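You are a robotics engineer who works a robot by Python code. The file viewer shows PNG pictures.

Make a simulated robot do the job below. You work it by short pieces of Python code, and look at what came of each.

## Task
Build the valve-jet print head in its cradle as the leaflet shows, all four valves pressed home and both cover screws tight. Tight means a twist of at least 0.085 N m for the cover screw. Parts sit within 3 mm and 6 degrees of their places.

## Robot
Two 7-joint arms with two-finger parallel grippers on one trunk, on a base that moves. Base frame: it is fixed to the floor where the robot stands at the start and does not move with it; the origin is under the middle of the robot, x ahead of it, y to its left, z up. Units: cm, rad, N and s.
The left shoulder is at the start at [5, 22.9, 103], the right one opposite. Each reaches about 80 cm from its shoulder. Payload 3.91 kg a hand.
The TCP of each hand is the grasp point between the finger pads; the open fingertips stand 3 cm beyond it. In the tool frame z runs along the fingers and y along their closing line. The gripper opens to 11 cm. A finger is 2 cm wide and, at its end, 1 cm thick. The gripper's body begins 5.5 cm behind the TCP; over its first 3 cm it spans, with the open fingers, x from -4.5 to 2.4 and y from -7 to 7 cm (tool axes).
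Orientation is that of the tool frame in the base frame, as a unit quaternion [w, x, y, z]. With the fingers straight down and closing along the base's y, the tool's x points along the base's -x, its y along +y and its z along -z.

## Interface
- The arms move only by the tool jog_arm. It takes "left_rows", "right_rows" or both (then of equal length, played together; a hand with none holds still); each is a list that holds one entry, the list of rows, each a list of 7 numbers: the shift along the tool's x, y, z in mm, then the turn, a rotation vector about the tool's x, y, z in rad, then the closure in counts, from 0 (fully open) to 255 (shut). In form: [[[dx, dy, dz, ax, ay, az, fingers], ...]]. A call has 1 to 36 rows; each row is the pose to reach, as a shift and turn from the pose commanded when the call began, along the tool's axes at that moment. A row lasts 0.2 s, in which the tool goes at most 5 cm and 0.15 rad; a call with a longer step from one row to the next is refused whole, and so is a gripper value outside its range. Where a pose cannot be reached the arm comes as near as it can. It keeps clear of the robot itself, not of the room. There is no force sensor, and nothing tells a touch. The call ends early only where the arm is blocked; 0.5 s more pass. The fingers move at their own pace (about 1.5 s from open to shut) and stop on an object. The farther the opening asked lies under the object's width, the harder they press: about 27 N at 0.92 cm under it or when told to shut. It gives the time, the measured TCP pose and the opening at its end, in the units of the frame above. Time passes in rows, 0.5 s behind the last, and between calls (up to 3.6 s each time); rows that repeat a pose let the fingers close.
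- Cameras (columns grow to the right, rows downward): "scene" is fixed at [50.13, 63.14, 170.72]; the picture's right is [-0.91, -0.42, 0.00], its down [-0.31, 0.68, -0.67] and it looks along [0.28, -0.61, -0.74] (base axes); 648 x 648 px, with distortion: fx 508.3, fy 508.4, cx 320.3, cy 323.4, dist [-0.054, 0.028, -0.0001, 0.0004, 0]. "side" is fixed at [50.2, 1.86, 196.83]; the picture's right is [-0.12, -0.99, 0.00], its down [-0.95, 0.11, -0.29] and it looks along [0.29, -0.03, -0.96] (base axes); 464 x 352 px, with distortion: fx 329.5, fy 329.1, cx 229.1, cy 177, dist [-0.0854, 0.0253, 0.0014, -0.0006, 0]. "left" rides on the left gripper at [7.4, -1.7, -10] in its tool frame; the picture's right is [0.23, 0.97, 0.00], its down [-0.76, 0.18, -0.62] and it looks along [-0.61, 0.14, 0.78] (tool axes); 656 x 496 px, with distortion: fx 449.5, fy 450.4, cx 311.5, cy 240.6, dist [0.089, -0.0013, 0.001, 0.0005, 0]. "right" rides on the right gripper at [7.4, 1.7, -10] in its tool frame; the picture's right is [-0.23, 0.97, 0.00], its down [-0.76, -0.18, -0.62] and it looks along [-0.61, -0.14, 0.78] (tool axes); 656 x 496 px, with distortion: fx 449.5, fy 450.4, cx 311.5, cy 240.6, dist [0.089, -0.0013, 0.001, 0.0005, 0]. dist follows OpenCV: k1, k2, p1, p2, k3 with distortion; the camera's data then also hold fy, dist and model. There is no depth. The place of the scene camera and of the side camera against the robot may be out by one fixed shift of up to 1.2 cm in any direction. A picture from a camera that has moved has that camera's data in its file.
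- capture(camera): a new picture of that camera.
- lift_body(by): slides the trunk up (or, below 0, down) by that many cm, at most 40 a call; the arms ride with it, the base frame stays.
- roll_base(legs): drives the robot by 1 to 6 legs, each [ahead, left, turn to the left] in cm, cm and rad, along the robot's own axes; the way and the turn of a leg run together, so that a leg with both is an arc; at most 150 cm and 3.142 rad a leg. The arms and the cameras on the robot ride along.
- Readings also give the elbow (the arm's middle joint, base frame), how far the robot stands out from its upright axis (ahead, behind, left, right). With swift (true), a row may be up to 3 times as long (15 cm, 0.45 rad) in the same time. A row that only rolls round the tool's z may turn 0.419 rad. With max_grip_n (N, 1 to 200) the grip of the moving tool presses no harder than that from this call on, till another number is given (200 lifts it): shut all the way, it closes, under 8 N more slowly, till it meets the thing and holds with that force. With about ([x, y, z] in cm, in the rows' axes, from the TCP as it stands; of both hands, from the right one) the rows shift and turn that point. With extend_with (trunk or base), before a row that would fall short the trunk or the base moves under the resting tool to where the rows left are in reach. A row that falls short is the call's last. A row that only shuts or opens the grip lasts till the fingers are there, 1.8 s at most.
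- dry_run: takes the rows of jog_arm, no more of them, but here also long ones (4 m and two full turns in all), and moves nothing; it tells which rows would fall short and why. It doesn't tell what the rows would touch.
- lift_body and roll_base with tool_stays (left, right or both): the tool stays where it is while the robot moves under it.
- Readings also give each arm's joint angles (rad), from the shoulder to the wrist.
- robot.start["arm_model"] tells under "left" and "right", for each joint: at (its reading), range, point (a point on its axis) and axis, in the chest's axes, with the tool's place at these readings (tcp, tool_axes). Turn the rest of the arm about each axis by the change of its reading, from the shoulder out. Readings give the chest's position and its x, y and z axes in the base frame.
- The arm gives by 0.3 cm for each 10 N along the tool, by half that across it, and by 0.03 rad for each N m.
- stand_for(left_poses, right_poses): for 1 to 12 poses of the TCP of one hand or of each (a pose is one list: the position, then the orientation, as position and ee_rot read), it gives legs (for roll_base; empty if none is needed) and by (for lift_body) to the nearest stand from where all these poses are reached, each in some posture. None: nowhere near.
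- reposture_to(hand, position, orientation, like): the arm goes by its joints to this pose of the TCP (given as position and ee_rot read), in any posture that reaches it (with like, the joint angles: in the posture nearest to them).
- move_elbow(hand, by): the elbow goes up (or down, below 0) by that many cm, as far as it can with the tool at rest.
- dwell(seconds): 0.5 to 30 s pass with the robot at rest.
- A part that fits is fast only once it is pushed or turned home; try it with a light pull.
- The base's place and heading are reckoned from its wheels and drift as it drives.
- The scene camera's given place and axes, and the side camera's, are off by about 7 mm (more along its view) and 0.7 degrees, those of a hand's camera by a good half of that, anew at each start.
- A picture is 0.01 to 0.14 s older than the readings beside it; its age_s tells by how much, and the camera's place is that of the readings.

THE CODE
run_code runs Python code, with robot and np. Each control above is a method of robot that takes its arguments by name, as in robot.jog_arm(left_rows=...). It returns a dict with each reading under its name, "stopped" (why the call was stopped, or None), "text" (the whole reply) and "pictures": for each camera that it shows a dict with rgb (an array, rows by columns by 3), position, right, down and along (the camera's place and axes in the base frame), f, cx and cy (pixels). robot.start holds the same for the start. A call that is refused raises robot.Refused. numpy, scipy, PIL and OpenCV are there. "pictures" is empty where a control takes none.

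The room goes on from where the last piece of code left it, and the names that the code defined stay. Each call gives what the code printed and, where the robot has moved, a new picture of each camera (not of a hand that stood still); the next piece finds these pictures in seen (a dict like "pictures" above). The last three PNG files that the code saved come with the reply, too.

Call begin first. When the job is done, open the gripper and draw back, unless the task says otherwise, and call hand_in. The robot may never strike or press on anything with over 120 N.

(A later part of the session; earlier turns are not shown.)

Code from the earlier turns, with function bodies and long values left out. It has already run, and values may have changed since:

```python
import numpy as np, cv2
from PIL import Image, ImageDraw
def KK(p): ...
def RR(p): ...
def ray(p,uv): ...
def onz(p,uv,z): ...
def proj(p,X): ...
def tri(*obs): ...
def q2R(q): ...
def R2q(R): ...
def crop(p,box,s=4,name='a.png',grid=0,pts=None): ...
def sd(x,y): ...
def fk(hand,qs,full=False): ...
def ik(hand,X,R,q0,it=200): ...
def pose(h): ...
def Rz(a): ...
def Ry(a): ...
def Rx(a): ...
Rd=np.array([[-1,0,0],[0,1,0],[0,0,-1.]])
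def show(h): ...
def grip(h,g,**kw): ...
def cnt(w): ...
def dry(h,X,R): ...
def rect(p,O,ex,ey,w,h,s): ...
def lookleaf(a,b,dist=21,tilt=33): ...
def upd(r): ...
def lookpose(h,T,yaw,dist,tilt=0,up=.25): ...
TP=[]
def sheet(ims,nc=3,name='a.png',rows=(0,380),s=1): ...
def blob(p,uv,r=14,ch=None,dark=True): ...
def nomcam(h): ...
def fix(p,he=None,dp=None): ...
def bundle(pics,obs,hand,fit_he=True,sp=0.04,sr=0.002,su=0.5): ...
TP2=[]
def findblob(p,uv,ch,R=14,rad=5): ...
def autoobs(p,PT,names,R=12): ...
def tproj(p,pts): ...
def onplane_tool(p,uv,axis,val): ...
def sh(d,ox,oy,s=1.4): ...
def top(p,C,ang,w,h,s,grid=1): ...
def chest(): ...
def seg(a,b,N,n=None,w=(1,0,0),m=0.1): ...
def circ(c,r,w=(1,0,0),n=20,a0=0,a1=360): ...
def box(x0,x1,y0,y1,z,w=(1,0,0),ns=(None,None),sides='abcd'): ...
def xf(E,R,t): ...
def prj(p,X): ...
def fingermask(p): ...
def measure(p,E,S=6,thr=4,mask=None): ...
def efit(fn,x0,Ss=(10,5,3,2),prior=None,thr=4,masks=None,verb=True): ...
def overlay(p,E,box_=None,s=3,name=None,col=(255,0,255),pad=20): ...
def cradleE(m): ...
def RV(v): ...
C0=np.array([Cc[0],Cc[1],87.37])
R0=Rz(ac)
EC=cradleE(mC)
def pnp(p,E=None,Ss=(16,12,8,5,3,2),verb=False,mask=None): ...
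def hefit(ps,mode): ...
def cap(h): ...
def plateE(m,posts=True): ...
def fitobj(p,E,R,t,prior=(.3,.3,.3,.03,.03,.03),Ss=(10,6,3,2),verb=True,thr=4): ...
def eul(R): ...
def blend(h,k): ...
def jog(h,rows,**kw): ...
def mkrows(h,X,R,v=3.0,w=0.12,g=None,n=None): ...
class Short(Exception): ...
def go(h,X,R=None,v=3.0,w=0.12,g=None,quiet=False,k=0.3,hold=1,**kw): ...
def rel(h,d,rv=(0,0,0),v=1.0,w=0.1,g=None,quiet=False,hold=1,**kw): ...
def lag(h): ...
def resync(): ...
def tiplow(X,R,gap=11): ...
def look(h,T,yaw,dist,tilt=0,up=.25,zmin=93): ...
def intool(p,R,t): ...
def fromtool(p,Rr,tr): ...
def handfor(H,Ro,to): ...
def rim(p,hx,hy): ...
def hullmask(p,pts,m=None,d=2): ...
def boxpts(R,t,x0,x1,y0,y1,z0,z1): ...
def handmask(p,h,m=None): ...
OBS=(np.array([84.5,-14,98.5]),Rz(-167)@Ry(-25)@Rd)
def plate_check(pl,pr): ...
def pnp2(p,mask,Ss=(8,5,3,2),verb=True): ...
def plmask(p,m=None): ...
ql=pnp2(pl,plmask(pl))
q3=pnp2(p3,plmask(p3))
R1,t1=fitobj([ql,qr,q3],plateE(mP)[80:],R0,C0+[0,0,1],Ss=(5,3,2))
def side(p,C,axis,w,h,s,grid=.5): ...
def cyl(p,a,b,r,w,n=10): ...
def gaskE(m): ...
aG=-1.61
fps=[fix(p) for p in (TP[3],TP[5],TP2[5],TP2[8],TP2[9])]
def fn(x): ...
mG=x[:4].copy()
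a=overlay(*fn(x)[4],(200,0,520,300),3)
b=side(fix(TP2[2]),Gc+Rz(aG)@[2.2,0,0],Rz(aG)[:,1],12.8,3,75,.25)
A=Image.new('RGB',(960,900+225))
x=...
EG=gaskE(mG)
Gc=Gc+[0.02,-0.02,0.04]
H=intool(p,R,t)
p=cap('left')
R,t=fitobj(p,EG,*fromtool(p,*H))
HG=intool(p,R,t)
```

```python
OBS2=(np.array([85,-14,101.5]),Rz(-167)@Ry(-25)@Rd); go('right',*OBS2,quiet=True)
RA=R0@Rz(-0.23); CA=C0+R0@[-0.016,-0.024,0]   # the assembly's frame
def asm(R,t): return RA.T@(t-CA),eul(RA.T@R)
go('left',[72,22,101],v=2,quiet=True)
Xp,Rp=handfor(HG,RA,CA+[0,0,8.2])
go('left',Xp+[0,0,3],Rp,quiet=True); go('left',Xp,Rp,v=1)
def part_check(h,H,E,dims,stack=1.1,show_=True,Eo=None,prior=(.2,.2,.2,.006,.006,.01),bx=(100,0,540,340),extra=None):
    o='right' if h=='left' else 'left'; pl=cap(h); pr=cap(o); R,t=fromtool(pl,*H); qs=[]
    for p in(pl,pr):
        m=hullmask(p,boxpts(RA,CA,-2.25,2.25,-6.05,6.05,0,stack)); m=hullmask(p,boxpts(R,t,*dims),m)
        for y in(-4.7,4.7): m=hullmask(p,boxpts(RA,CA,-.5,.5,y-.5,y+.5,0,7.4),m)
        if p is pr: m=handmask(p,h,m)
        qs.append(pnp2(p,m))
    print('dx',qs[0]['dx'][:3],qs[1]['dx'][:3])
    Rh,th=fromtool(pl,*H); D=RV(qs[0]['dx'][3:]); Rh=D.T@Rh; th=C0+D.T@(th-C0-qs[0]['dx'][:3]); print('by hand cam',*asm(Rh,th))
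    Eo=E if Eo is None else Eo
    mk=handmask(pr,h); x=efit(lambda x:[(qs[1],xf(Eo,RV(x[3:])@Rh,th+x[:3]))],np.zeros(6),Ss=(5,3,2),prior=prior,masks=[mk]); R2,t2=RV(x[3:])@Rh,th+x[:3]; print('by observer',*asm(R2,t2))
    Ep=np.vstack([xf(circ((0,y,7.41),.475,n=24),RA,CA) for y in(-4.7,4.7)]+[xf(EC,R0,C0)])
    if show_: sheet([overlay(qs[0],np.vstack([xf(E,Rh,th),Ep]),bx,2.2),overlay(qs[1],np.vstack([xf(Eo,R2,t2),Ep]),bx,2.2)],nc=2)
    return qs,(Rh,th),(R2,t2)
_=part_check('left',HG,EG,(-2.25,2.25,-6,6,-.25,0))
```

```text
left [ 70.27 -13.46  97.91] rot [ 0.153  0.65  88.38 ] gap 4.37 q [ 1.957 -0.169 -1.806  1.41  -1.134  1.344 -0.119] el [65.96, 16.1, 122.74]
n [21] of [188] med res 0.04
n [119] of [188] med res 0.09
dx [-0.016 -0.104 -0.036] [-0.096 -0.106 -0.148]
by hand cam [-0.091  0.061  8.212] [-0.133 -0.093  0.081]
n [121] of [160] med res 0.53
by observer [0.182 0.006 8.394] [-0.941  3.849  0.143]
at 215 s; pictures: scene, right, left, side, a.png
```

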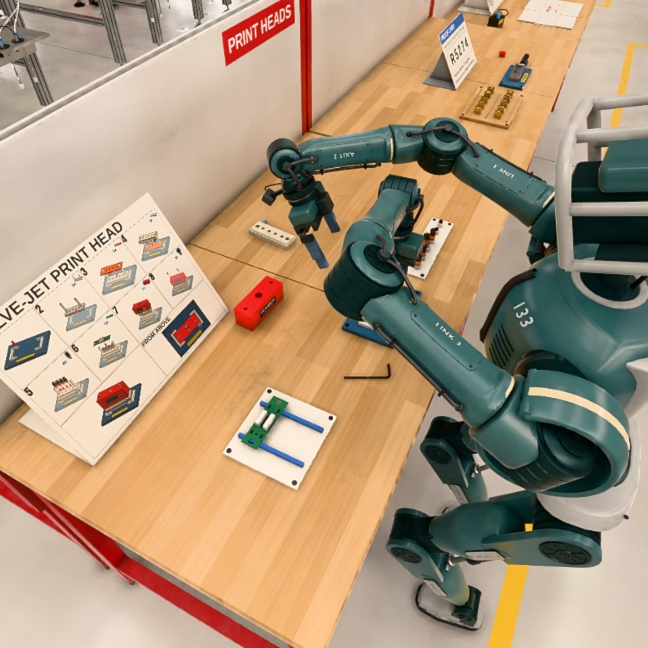

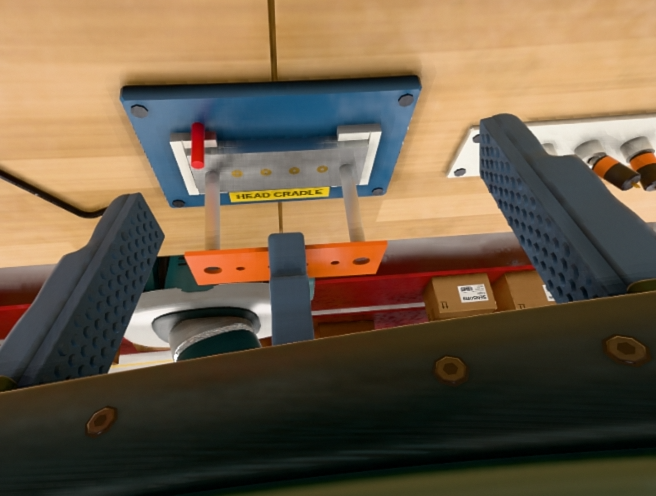

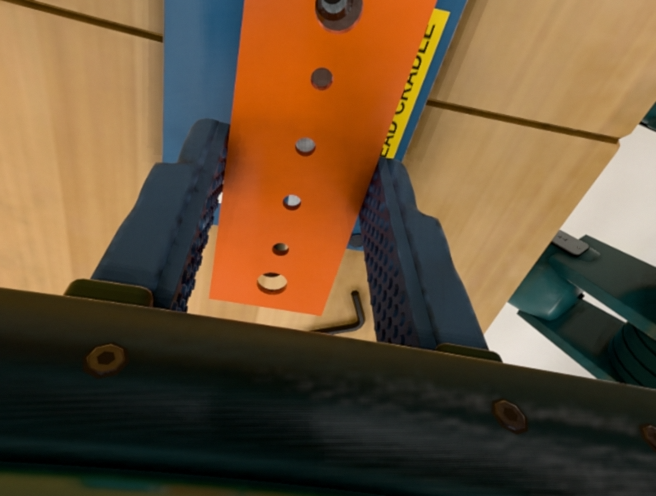

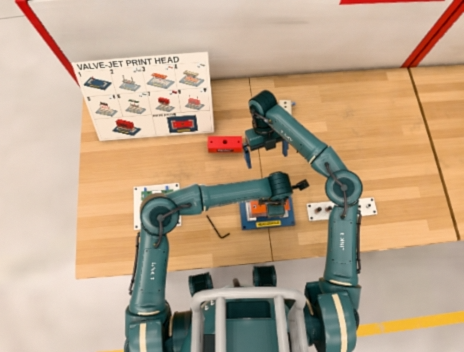

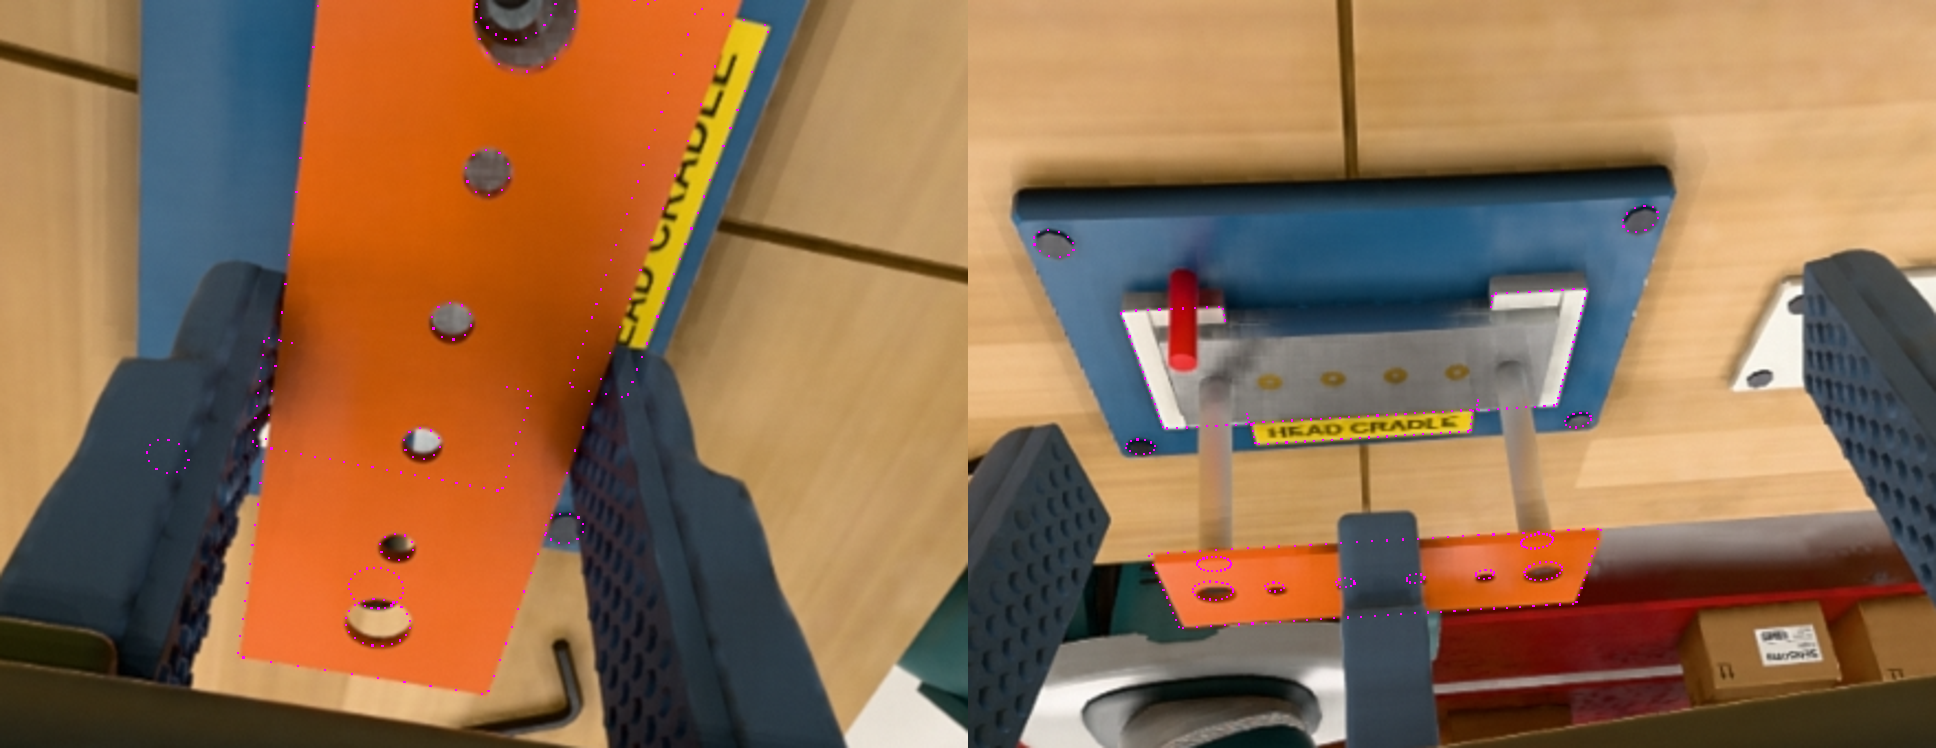

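```python
EGo=EG.copy(); k=(EGo[:,6]>.99)&(np.abs(EGo[:,0]-mG[0])<1e-6); EGo[k,2]=-.25
rel('left',[0.07,-0.02,-0.42],v=.2)
qs,a,b=part_check('left',HG,EG,(-2.25,2.25,-6,6,-.25,0),Eo=EGo,show_=False)
Ep=np.vstack([xf(circ((0,y,7.41),.475,n=24),RA,CA) for y in(-4.7,4.7)])
def zoomat(q,X,E,r=35,s=7):
    u=proj(q,X); return overlay(q,E,(u[0]-r,u[1]-r,u[0]-r+2*r+.001,u[1]-r+2*r+.001),s) if False else overlay(q,E,(int(u[0])-r,int(u[1])-r,int(u[0])+r,int(u[1])+r),s)
sheet([zoomat(q,CA+RA@[0,y,7.5],Ep) for q in qs for y in(-4.7,4.7)],nc=4)
```

```text
left at [ 70.39 -13.46  97.44] meas-cmd [-0.001 -0.016 -0.031] [-0.1  -0.03 -0.09] gap 4.37
n [24] of [188] med res 0.04
n [120] of [188] med res 0.10
dx [-0.018 -0.015 -0.047] [-0.095 -0.102 -0.153]
by hand cam [0.025 0.01  7.849] [-0.13  -0.102  0.064]
n [125] of [160] med res 0.12
by observer [-0.033 -0.071  7.968] [-0.661  0.822 -0.151]
at 216 s; pictures: scene, left, side, a.png
```

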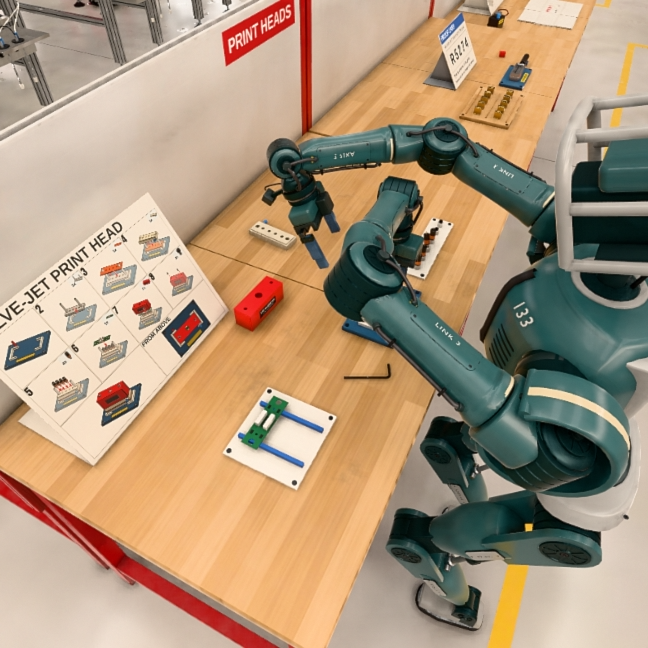

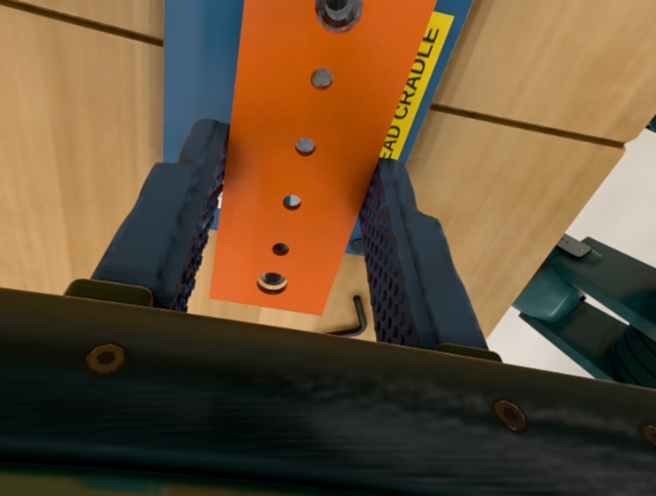

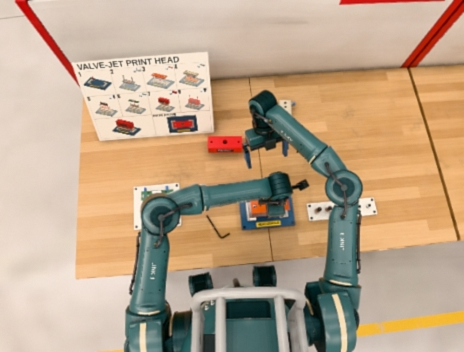

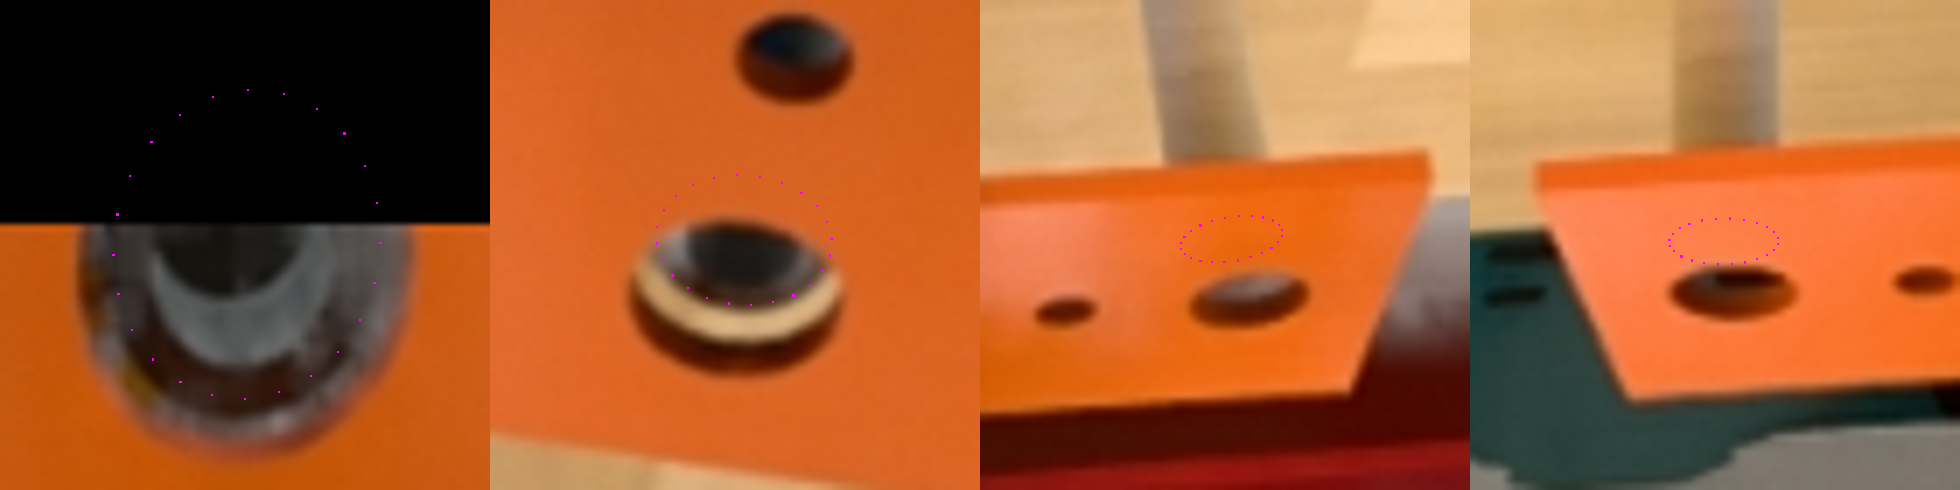

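```python
rel('left',[-0.01,0.055,0],rv=(.2,0,0),quiet=True)
rel('left',[0,0,-0.7],v=.12)
qs,a,b=part_check('left',HG,EG,(-2.25,2.25,-6,6,-.25,0),Eo=EGo,show_=False)
sheet([zoomat(q,CA+RA@[0,y,7.4],Ep) for q in qs for y in(-4.7,4.7)],nc=4)
```

```text
left at [ 70.36 -13.46  96.77] meas-cmd [-0.021 -0.071 -0.001] [-0.3  -0.03 -0.09] gap 4.37
n [26] of [188] med res 0.07
n [120] of [188] med res 0.09
dx [-0.042 -0.156 -0.092] [-0.096 -0.101 -0.149]
by hand cam [-0.008  0.085  7.187] [-0.156 -0.116  0.118]
n [126] of [160] med res 0.15
by observer [-0.106 -0.     7.275] [-0.596  0.847 -0.18 ]
at 218 s; pictures: scene, left, side, a.png
```

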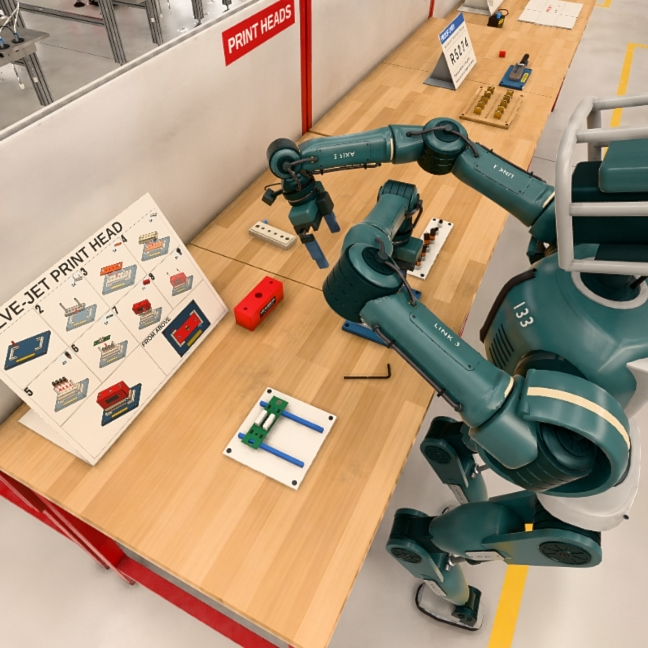

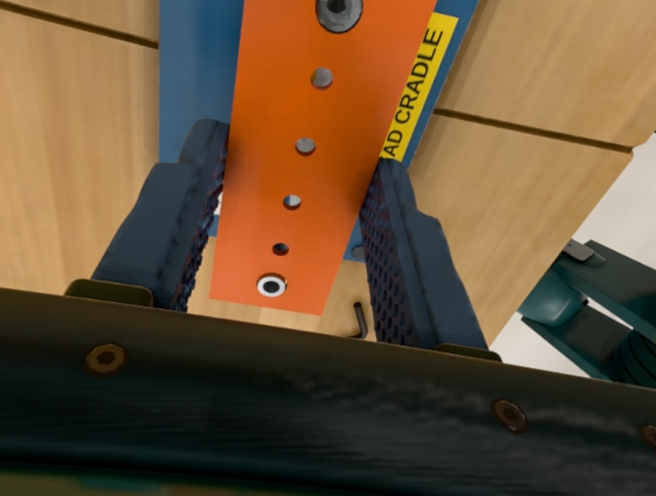

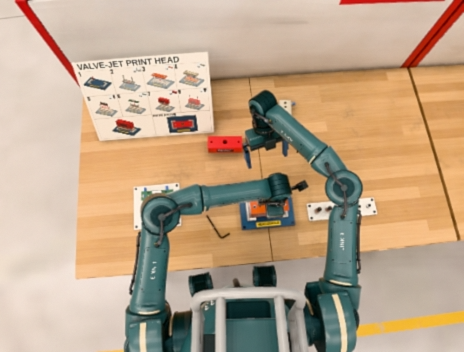

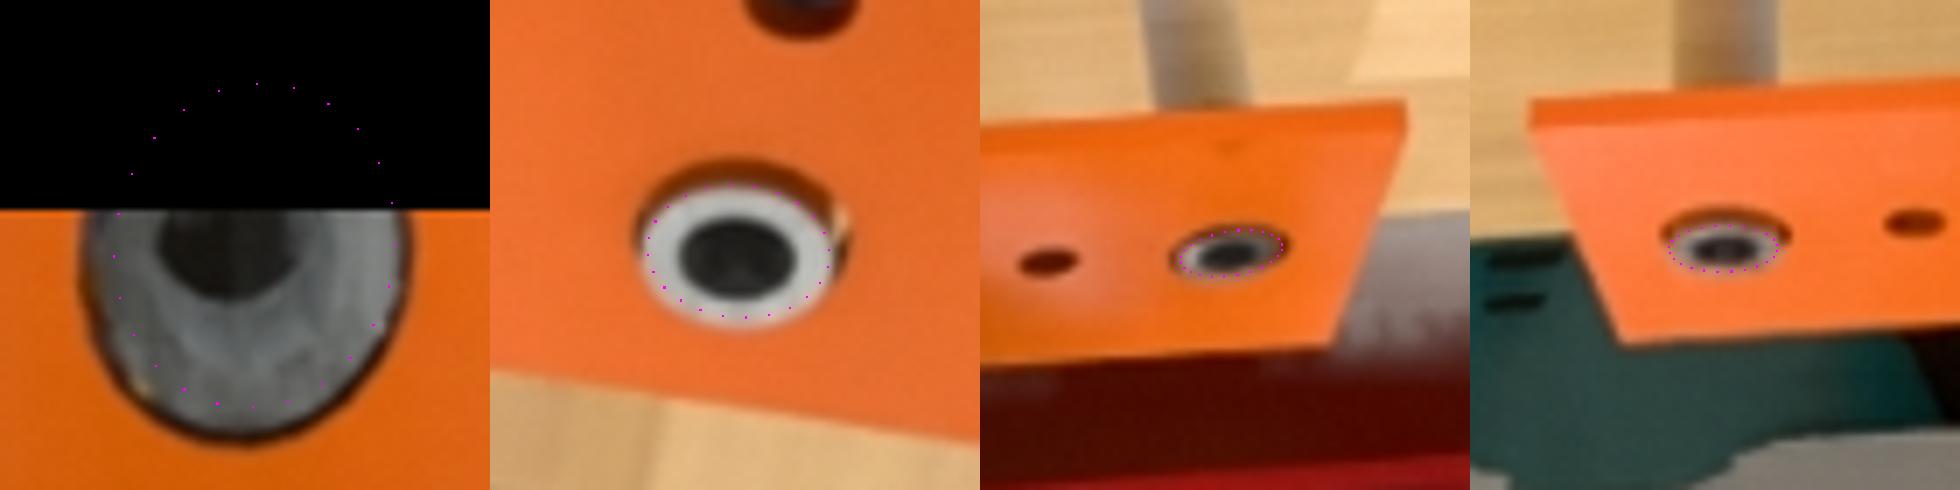

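```python
rel('left',[0,0,-2.5],v=.3)
qs,a,b=part_check('left',HG,EG,(-2.25,2.25,-6,6,-.25,0),Eo=EGo,show_=False)
if abs(asm(*b)[1][0])<1.5:
    rel('left',[0,0,-2.75],v=.3)
    qs,a,b=part_check('left',HG,EG,(-2.25,2.25,-6,6,-.25,0),Eo=EGo)
```

```text
left at [ 70.31 -13.42  94.37] meas-cmd [-0.071 -0.031  0.099] [-0.3  -0.03 -0.09] gap 4.37
n [41] of [188] med res 0.06
n [79] of [188] med res 0.10
dx [-0.073 -0.039 -0.064] [-0.096 -0.101 -0.145]
by hand cam [0.073 0.072 4.663] [-0.193  0.157  0.118]
n [114] of [160] med res 0.15
by observer [-0.077 -0.009  4.722] [-0.766  0.156  0.05 ]
left at [ 70.37 -13.44  91.72] meas-cmd [-0.011 -0.051  0.199] [-0.14 -0.03 -0.09] gap 4.37
n [54] of [188] med res 0.11
n [90] of [188] med res 0.14
dx [-0.018 -0.045  0.083] [-0.093 -0.099 -0.148]
by hand cam [0.026 0.072 1.932] [-0.085 -0.151  0.127]
n [109] of [160] med res 0.21
by observer [-0.081 -0.004  1.977] [-0.647 -0.067  0.004]
at 222 s; pictures: scene, left, side, a.png
```

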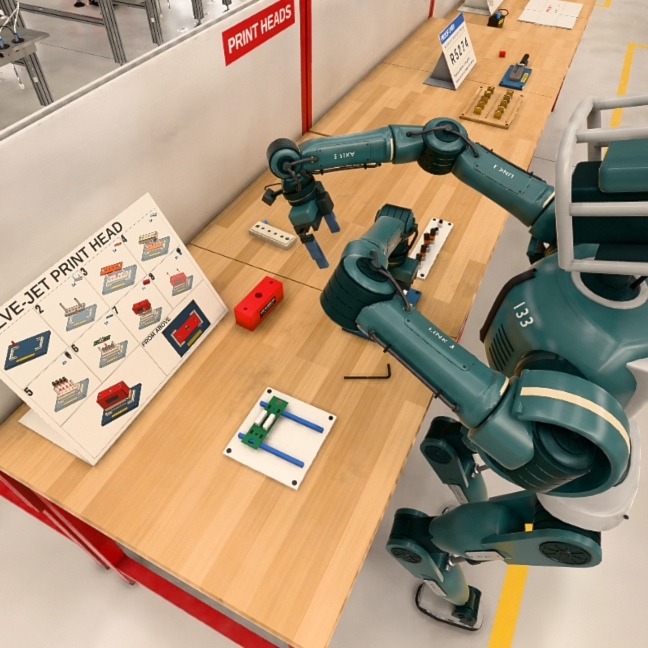

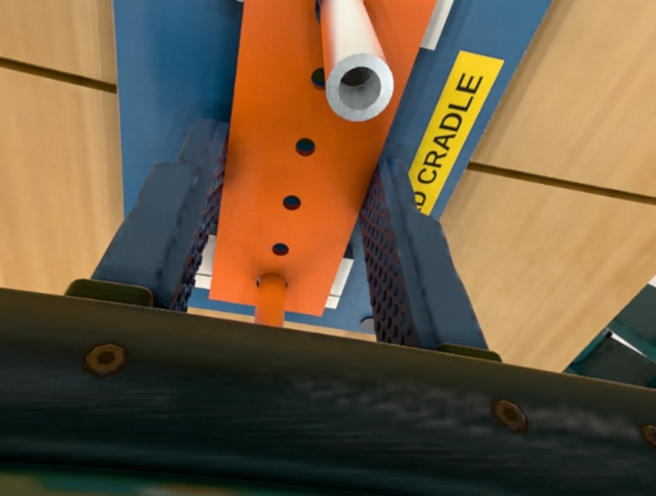

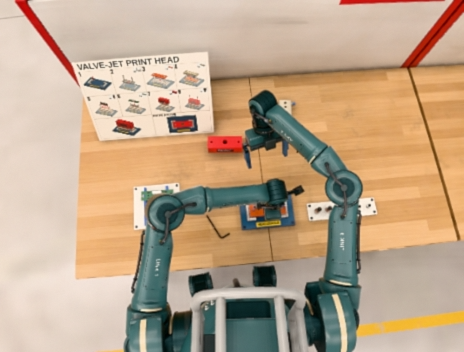

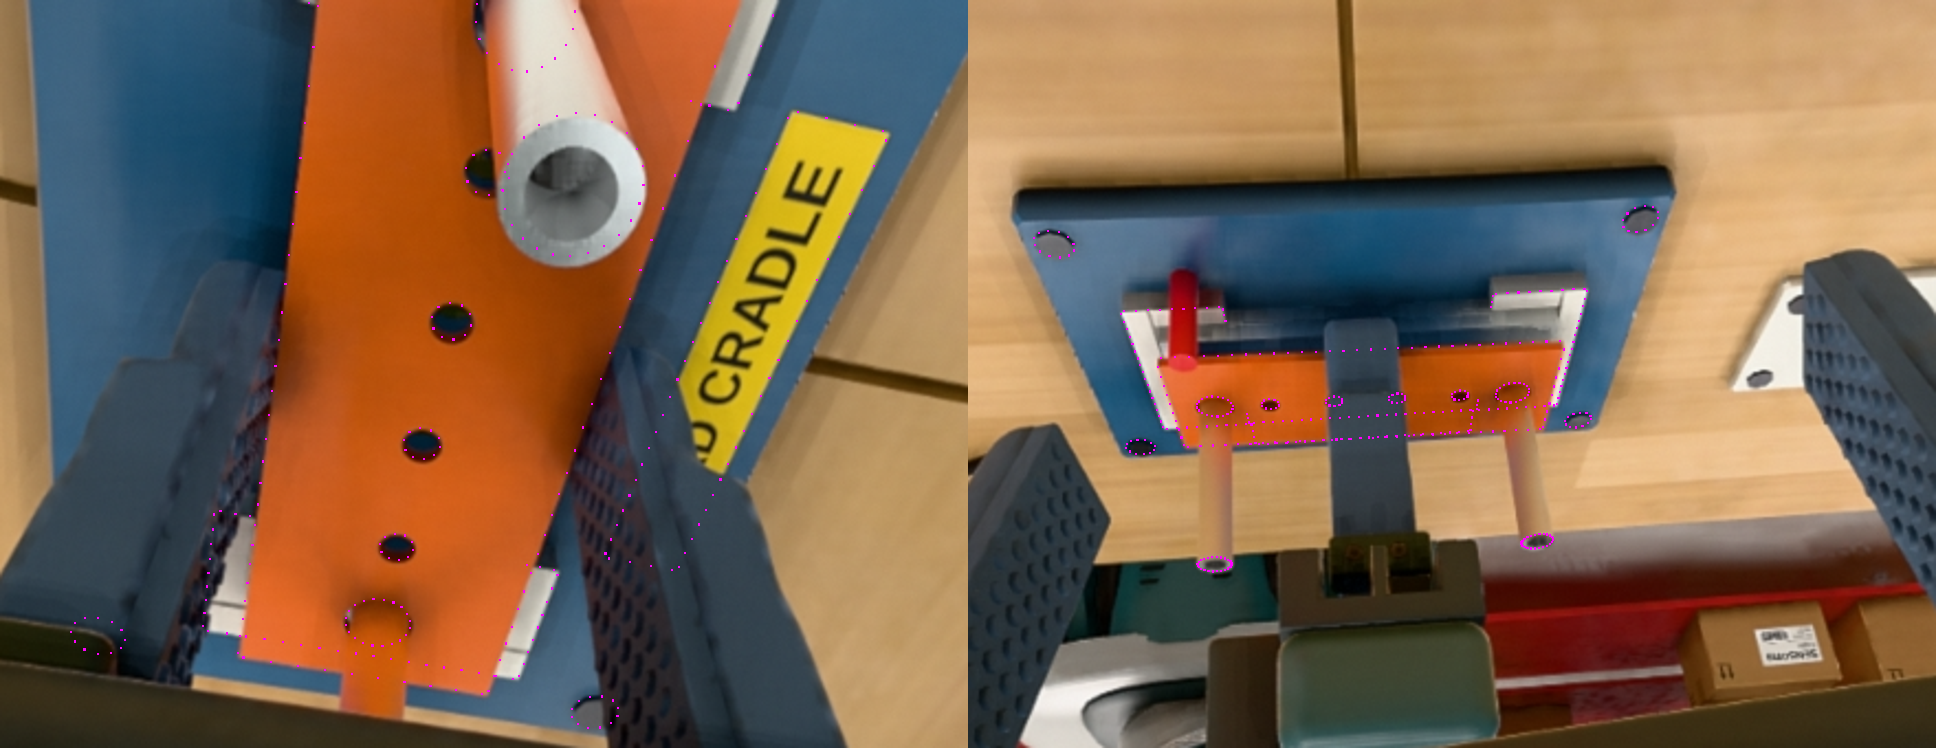

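```python
rel('left',[0,0,-0.2],v=.1)
grip('left',cnt(6))
rel('left',[0,0,9],v=2)
go('left',[70,-10,103],Rz(88)@Rd,g=0,quiet=True)
def stackpnp(p,stack,verb=True,hand=None):
    m=hullmask(p,boxpts(RA,CA,-2.25,2.25,-6.05,6.05,0,stack))
    for y in(-4.7,4.7): m=hullmask(p,boxpts(RA,CA,-.55,.55,y-.55,y+.55,0,7.4),m)
    if hand: m=handmask(p,hand,m)
    return pnp2(p,m,verb=verb)
ql=stackpnp(cap('left'),1.4); qr=stackpnp(cap('right'),1.4)
x=efit(lambda x:[(ql,xf(EG,RV(x[3:])@RA,CA+[0,0,1.36]+x[:3])),(qr,xf(EGo,RV(x[3:])@RA,CA+[0,0,1.36]+x[:3]))],np.zeros(6),Ss=(5,3,2)); print(x[:3]+[0,0,1.36],np.degrees(x[3:]))
side(qr,C0+R0@[2.19,0,1],R0[:,1],14,4,100).save('a.png')
```

```text
left at [ 70.49 -13.39  91.47] meas-cmd [ 0.109 -0.001  0.149] [-0.3  -0.03 -0.09] gap 4.37
left gap 5.98
left at [ 70.31 -13.49 100.5 ] meas-cmd [-0.071 -0.101  0.179] [-0.3  -0.03 -0.09] gap 5.98
n [84] of [188] med res 0.08
n [117] of [188] med res 0.09
n [58, 148] of [160, 160] med res 0.22
[ 0.053 -0.012  1.441] [-0.151 -0.165  0.073]
at 226 s; pictures: scene, left, side, a.png
```

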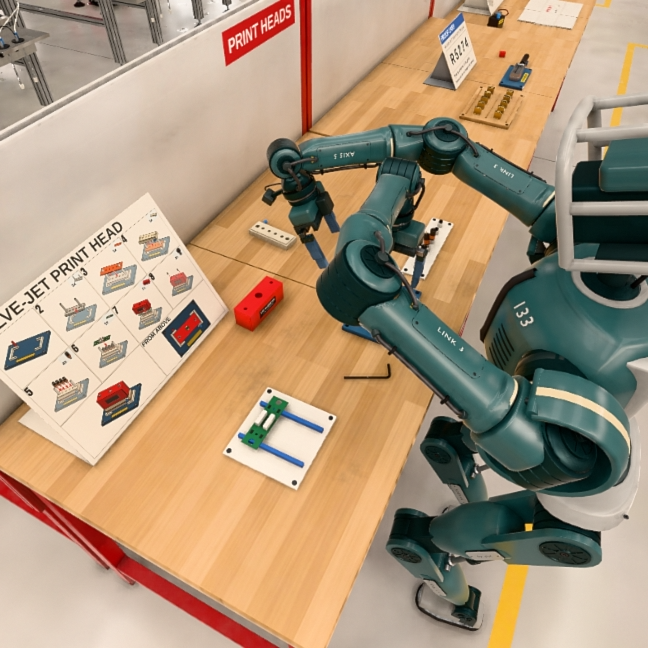

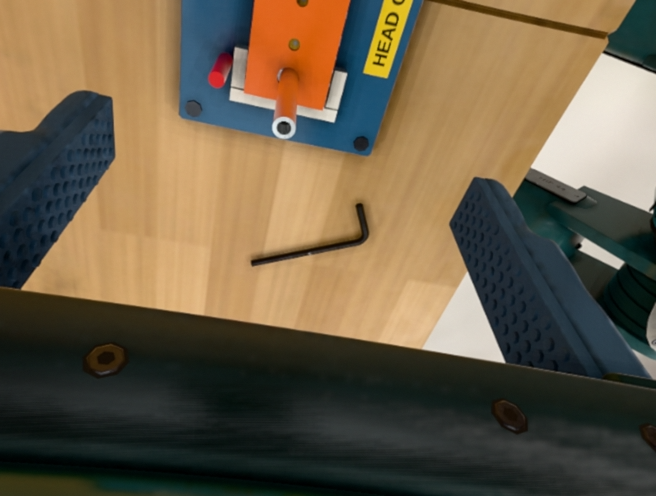

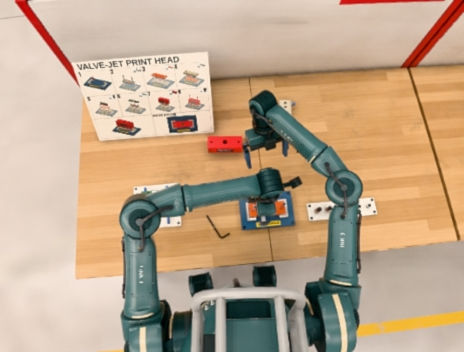

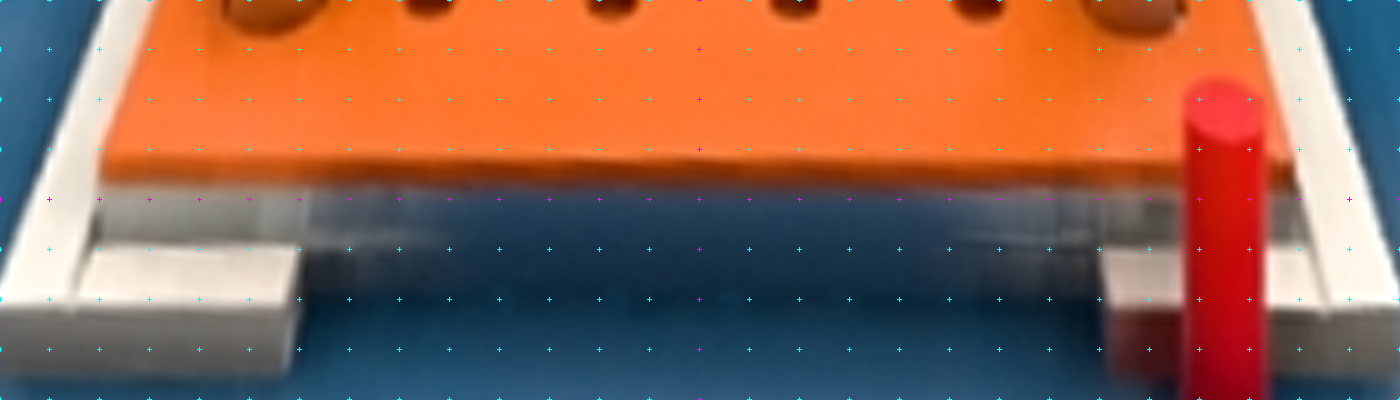

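```python
go('left',[72,15,106],Rz(88)@Rd,quiet=True)
go('right',[86,-25,104],Rz(-90)@Rd,quiet=True)
MP=[]
for X,y,t in [([96,-23,101],-40,22),([96,-24,101],0,22),([97,-27,100],30,20),([99,-24.5,97],0,25)]:
    try: go('right',X,Rz(y)@Ry(-t)@Rd); MP.append(cap('right'))
    except Short: pass
sheet([crop(p,(100,0,560,300),2,None) for p in MP],nc=2)
```

```text
right [ 96.04 -22.91 100.91] rot [  0.182 -22.032 -40.081] gap 11.0 q [ 1.859  0.471 -1.868  1.155 -1.646  1.445 -1.765] el [65.48, -35.07, 119.27]
right [ 95.99 -24.06 100.93] rot [  0.098 -22.148   0.098] gap 11.0 q [ 1.826  0.646 -1.778  1.272 -1.59   1.267 -2.498] el [62.96, -39.64, 118.04]
TEXT: ['right hand out of reach, approached as far as the arm can: row 4 (row 4: joint 7 at its end (1 is at the shoulder); short by 0.2 cm and 0.052 rad)']
right [ 96.7  -26.38 100.27] rot [ -0.043 -20.831  20.618] gap 11.0 q [ 1.723  0.689 -1.635  1.168 -1.524  1.288 -3.011] el [63.05, -40.87, 115.48]
right [ 98.95 -24.51  97.01] rot [  0.027 -25.07   -0.124] gap 11.0 q [ 1.688  0.606 -1.703  1.168 -1.703  1.183 -2.527] el [64.48, -38.67, 114.82]
at 238 s; pictures: scene, right, left, side, a.png
```

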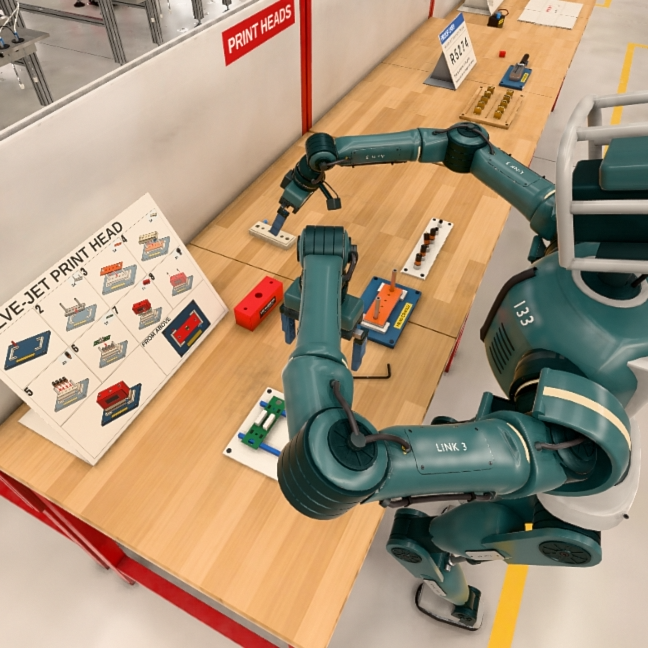

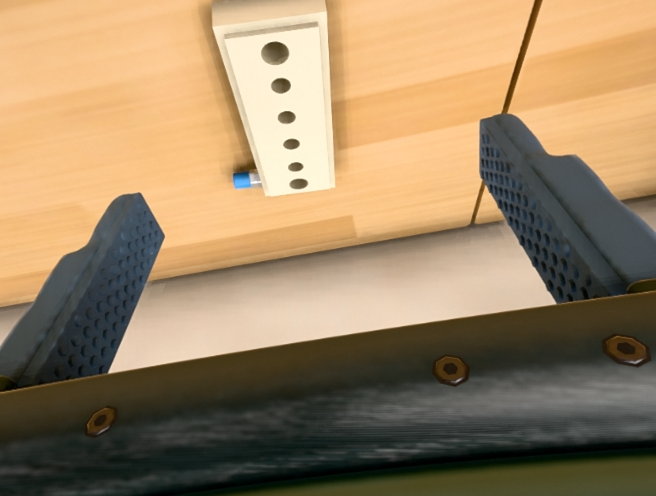

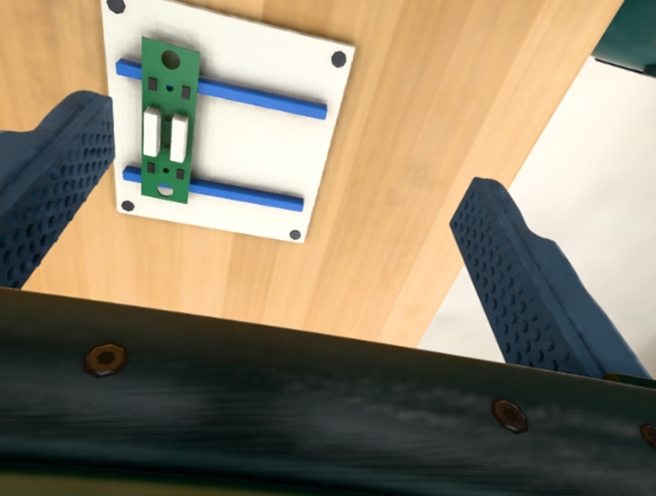

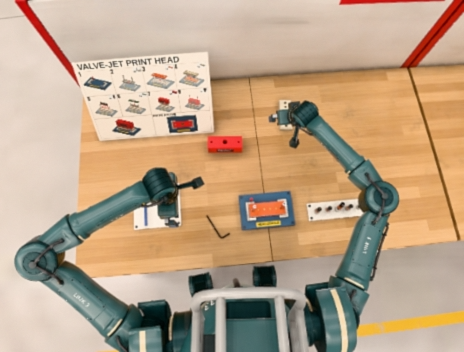

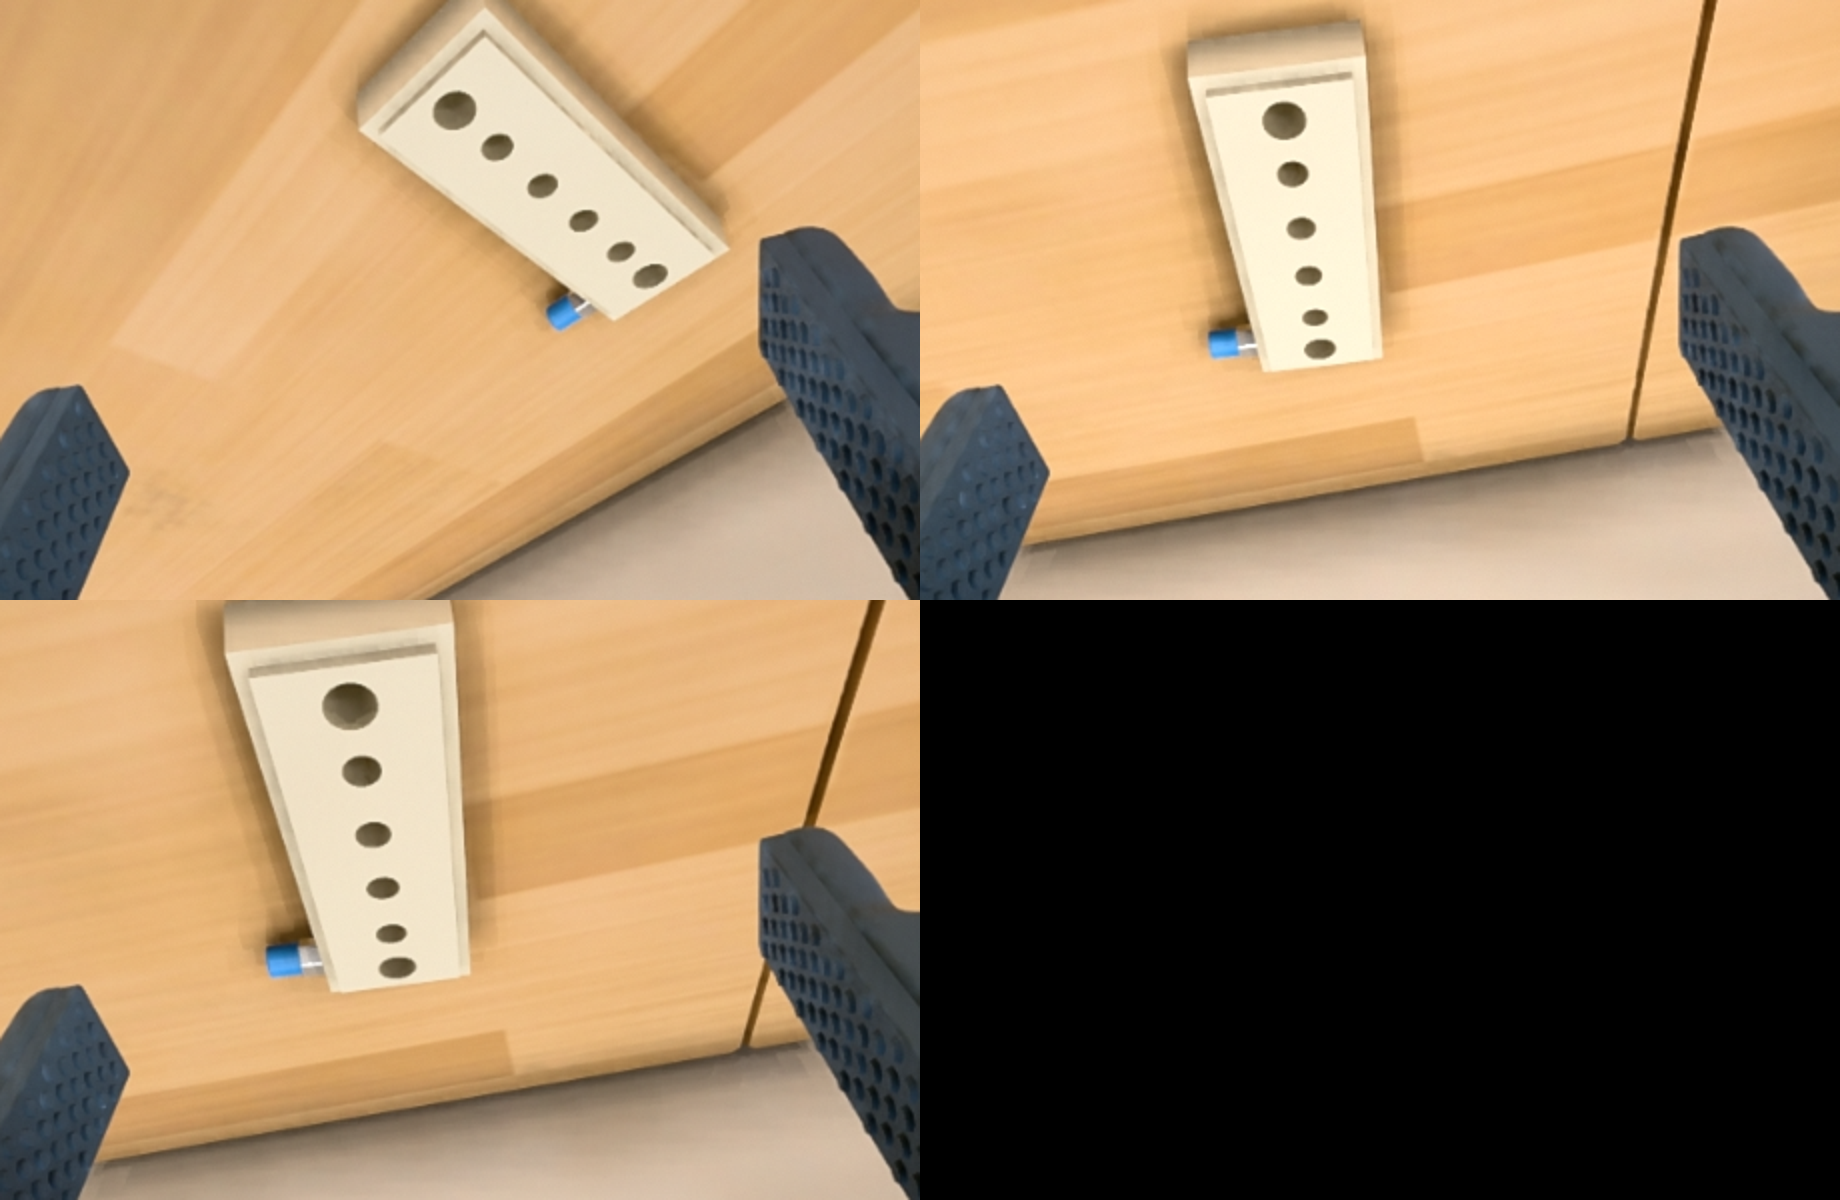

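```python
def c2(u,v,ox=0,oy=0): return np.array([(u-ox+.5)/2-.5+100,(v-oy+.5)/2-.5])
o=[dict(a=c2(454,110),b=c2(650,275)),dict(a=c2(1284,121,920),b=c2(1320,348,920)),dict(a=c2(350,705,0,600),b=c2(397,967,0,600))]
A=tri(*[(p,d['a']) for p,d in zip(MP,o)]); B=tri(*[(p,d['b']) for p,d in zip(MP,o)]); print(A,B)
Mc=(A[0]+B[0])/2; v=A[0]-B[0]; aM=np.degrees(np.arctan2(v[1],v[0]))-90; print(Mc,aM)
def maniH(m):
    R,r=m[:2]; o=[circ((0,y,0),r,(-.3,-.3,-.3),16) for y in(-3,-1,1,3)]+[circ((0,y,0),R,(-.3,-.3,-.3),20) for y in(-4.7,4.7)]
    return np.vstack(o)
def maniE(m):
    return np.vstack([maniH(m),box(-m[2],m[2],-m[3],m[3],-m[4],(0,0,1),(10,30))])
def fn(x):
    E=maniE(x[:5]); return [(fp,xf(E,Rz(aM+x[5])@RV(x[9+6*i:12+6*i]),Mc+x[6+6*i:9+6*i])) for i,fp in enumerate(MP)]
x=efit(fn,np.r_[.55,.4,2.2,6,.3,np.zeros(19)],Ss=(5,3,2),prior=[.1,.1,.02,.02,.2]+[1]+[.2,.2,.2,.003,.003,.003]*3); print(x[:6],x[6:].reshape(3,6)[:,:3]); mM=x[:5].copy()
Mc=Mc+x[6:].reshape(3,6)[:,:3].mean(0); aM+=x[5]; print(Mc,aM)
b=side(MP[1],Mc+Rz(aM)@[0,6,-1],Rz(aM)[:,0],6,4,150,.25)
sheet([overlay(*fn(x)[0],(200,0,500,200),3),b],nc=2)
for t in(20,24,28): print(t,end=' '); dry('right',Mc+[-1,0,1.8],Rz(aM-90)@Ry(-t)@Rd)
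```

```text
(array([100.472, -25.254,  87.513]), [0.014, 0.024, 0.012]) (array([109.813, -26.477,  87.491]), [0.014, 0.01, 0.019])
[105.143 -25.866  87.502] 82.54023710003202
n [184, 184, 183] of [184, 184, 184] med res 0.08
[ 0.555  0.422  2.205  6.013  0.289 -0.06 ] [[-0.041  0.022  0.058]
 [ 0.    -0.003  0.034]
 [ 0.026 -0.021  0.004]]
[105.138 -25.867  87.534] 82.4798252530318
20 every row is in reach
24 every row is in reach
28 every row is in reach
at 238 s; pictures: scene, side, a.png
```

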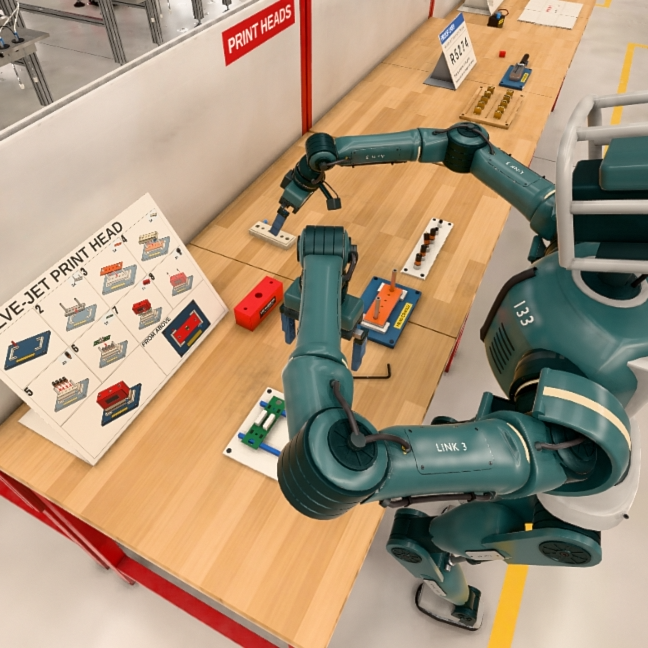

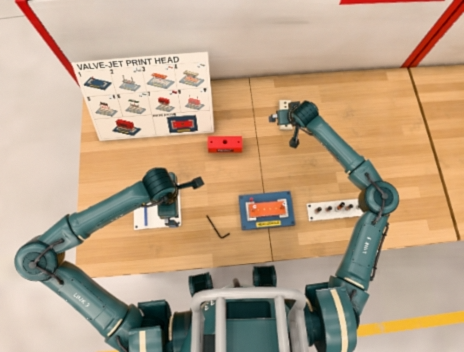

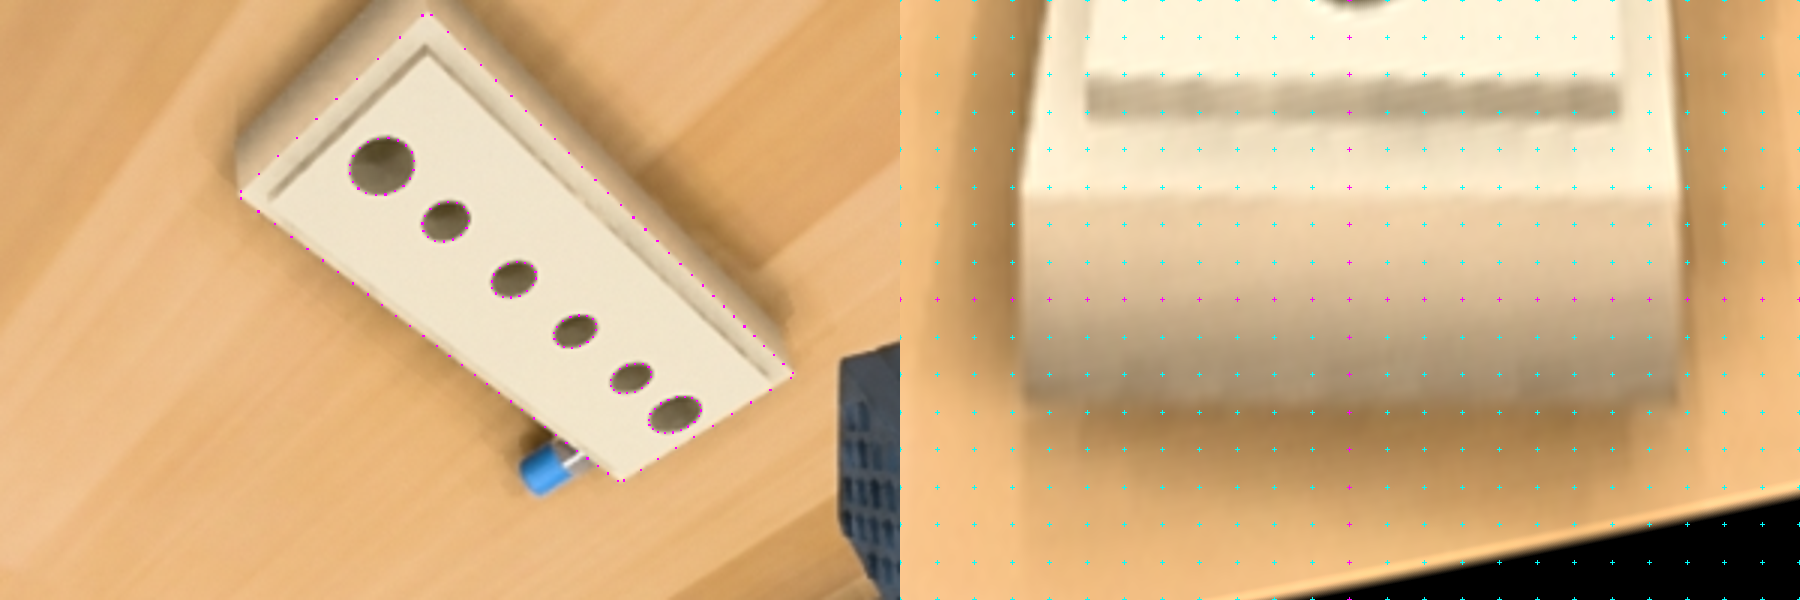

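```python
EM=maniE(mM)
Rg=Rz(aM-90)@Ry(-22)@Rd
tip=Mc+Rz(aM)@[0,0.1,0]; tip[2]=Mc[2]-1.7+.62; Xg=tip-Rg[:,2]*3; print(Xg)
go('right',Xg-Rg[:,2]*4,Rg,g=cnt(6.2),max_grip_n=200)
p=cap('right'); R,t=fitobj(p,EM,Rz(aM),Mc); print(t,eul(R))
tip=t+Rz(aM)@[0,0.1,0]; tip[2]=t[2]-1.7+.62; Xg=tip-Rg[:,2]*3; print(Xg)
go('right',Xg,Rg,v=1)
p=cap('right'); R,t=fitobj(p,EM,R,t); print(t,eul(R)); H=intool(p,R,t); print(H[1],'tip over bench',tiplow(*p['tcp'],6.2)-(t[2]-1.7))
```

```text
[103.924 -25.706  89.235]
right [102.29 -25.61  92.95] rot [ -0.17  -21.617  -7.673] gap 6.28 q [ 1.6    0.438 -1.703  0.822 -1.67   1.176 -2.576] el [66.72, -34.1, 112.58]
n [30] of [184] med res 0.42
[106.507 -26.67   85.977] [-7.14  -1.892 84.149]
[105.293 -26.51   87.678]
right [105.24 -26.25  90.27] rot [  3.304 -23.011  -8.161] gap 6.27 q [ 1.508  0.25  -1.627  0.379 -1.583  1.093 -2.859] el [68.11, -28.5, 109.86]
n [10] of [184] med res 0.23
[106.518 -25.984  85.988] [-7.077 -1.969 80.235]
[0.559 0.22  4.498] tip over bench 2.677998615389427
at 241 s; pictures: scene, right, left, side
```

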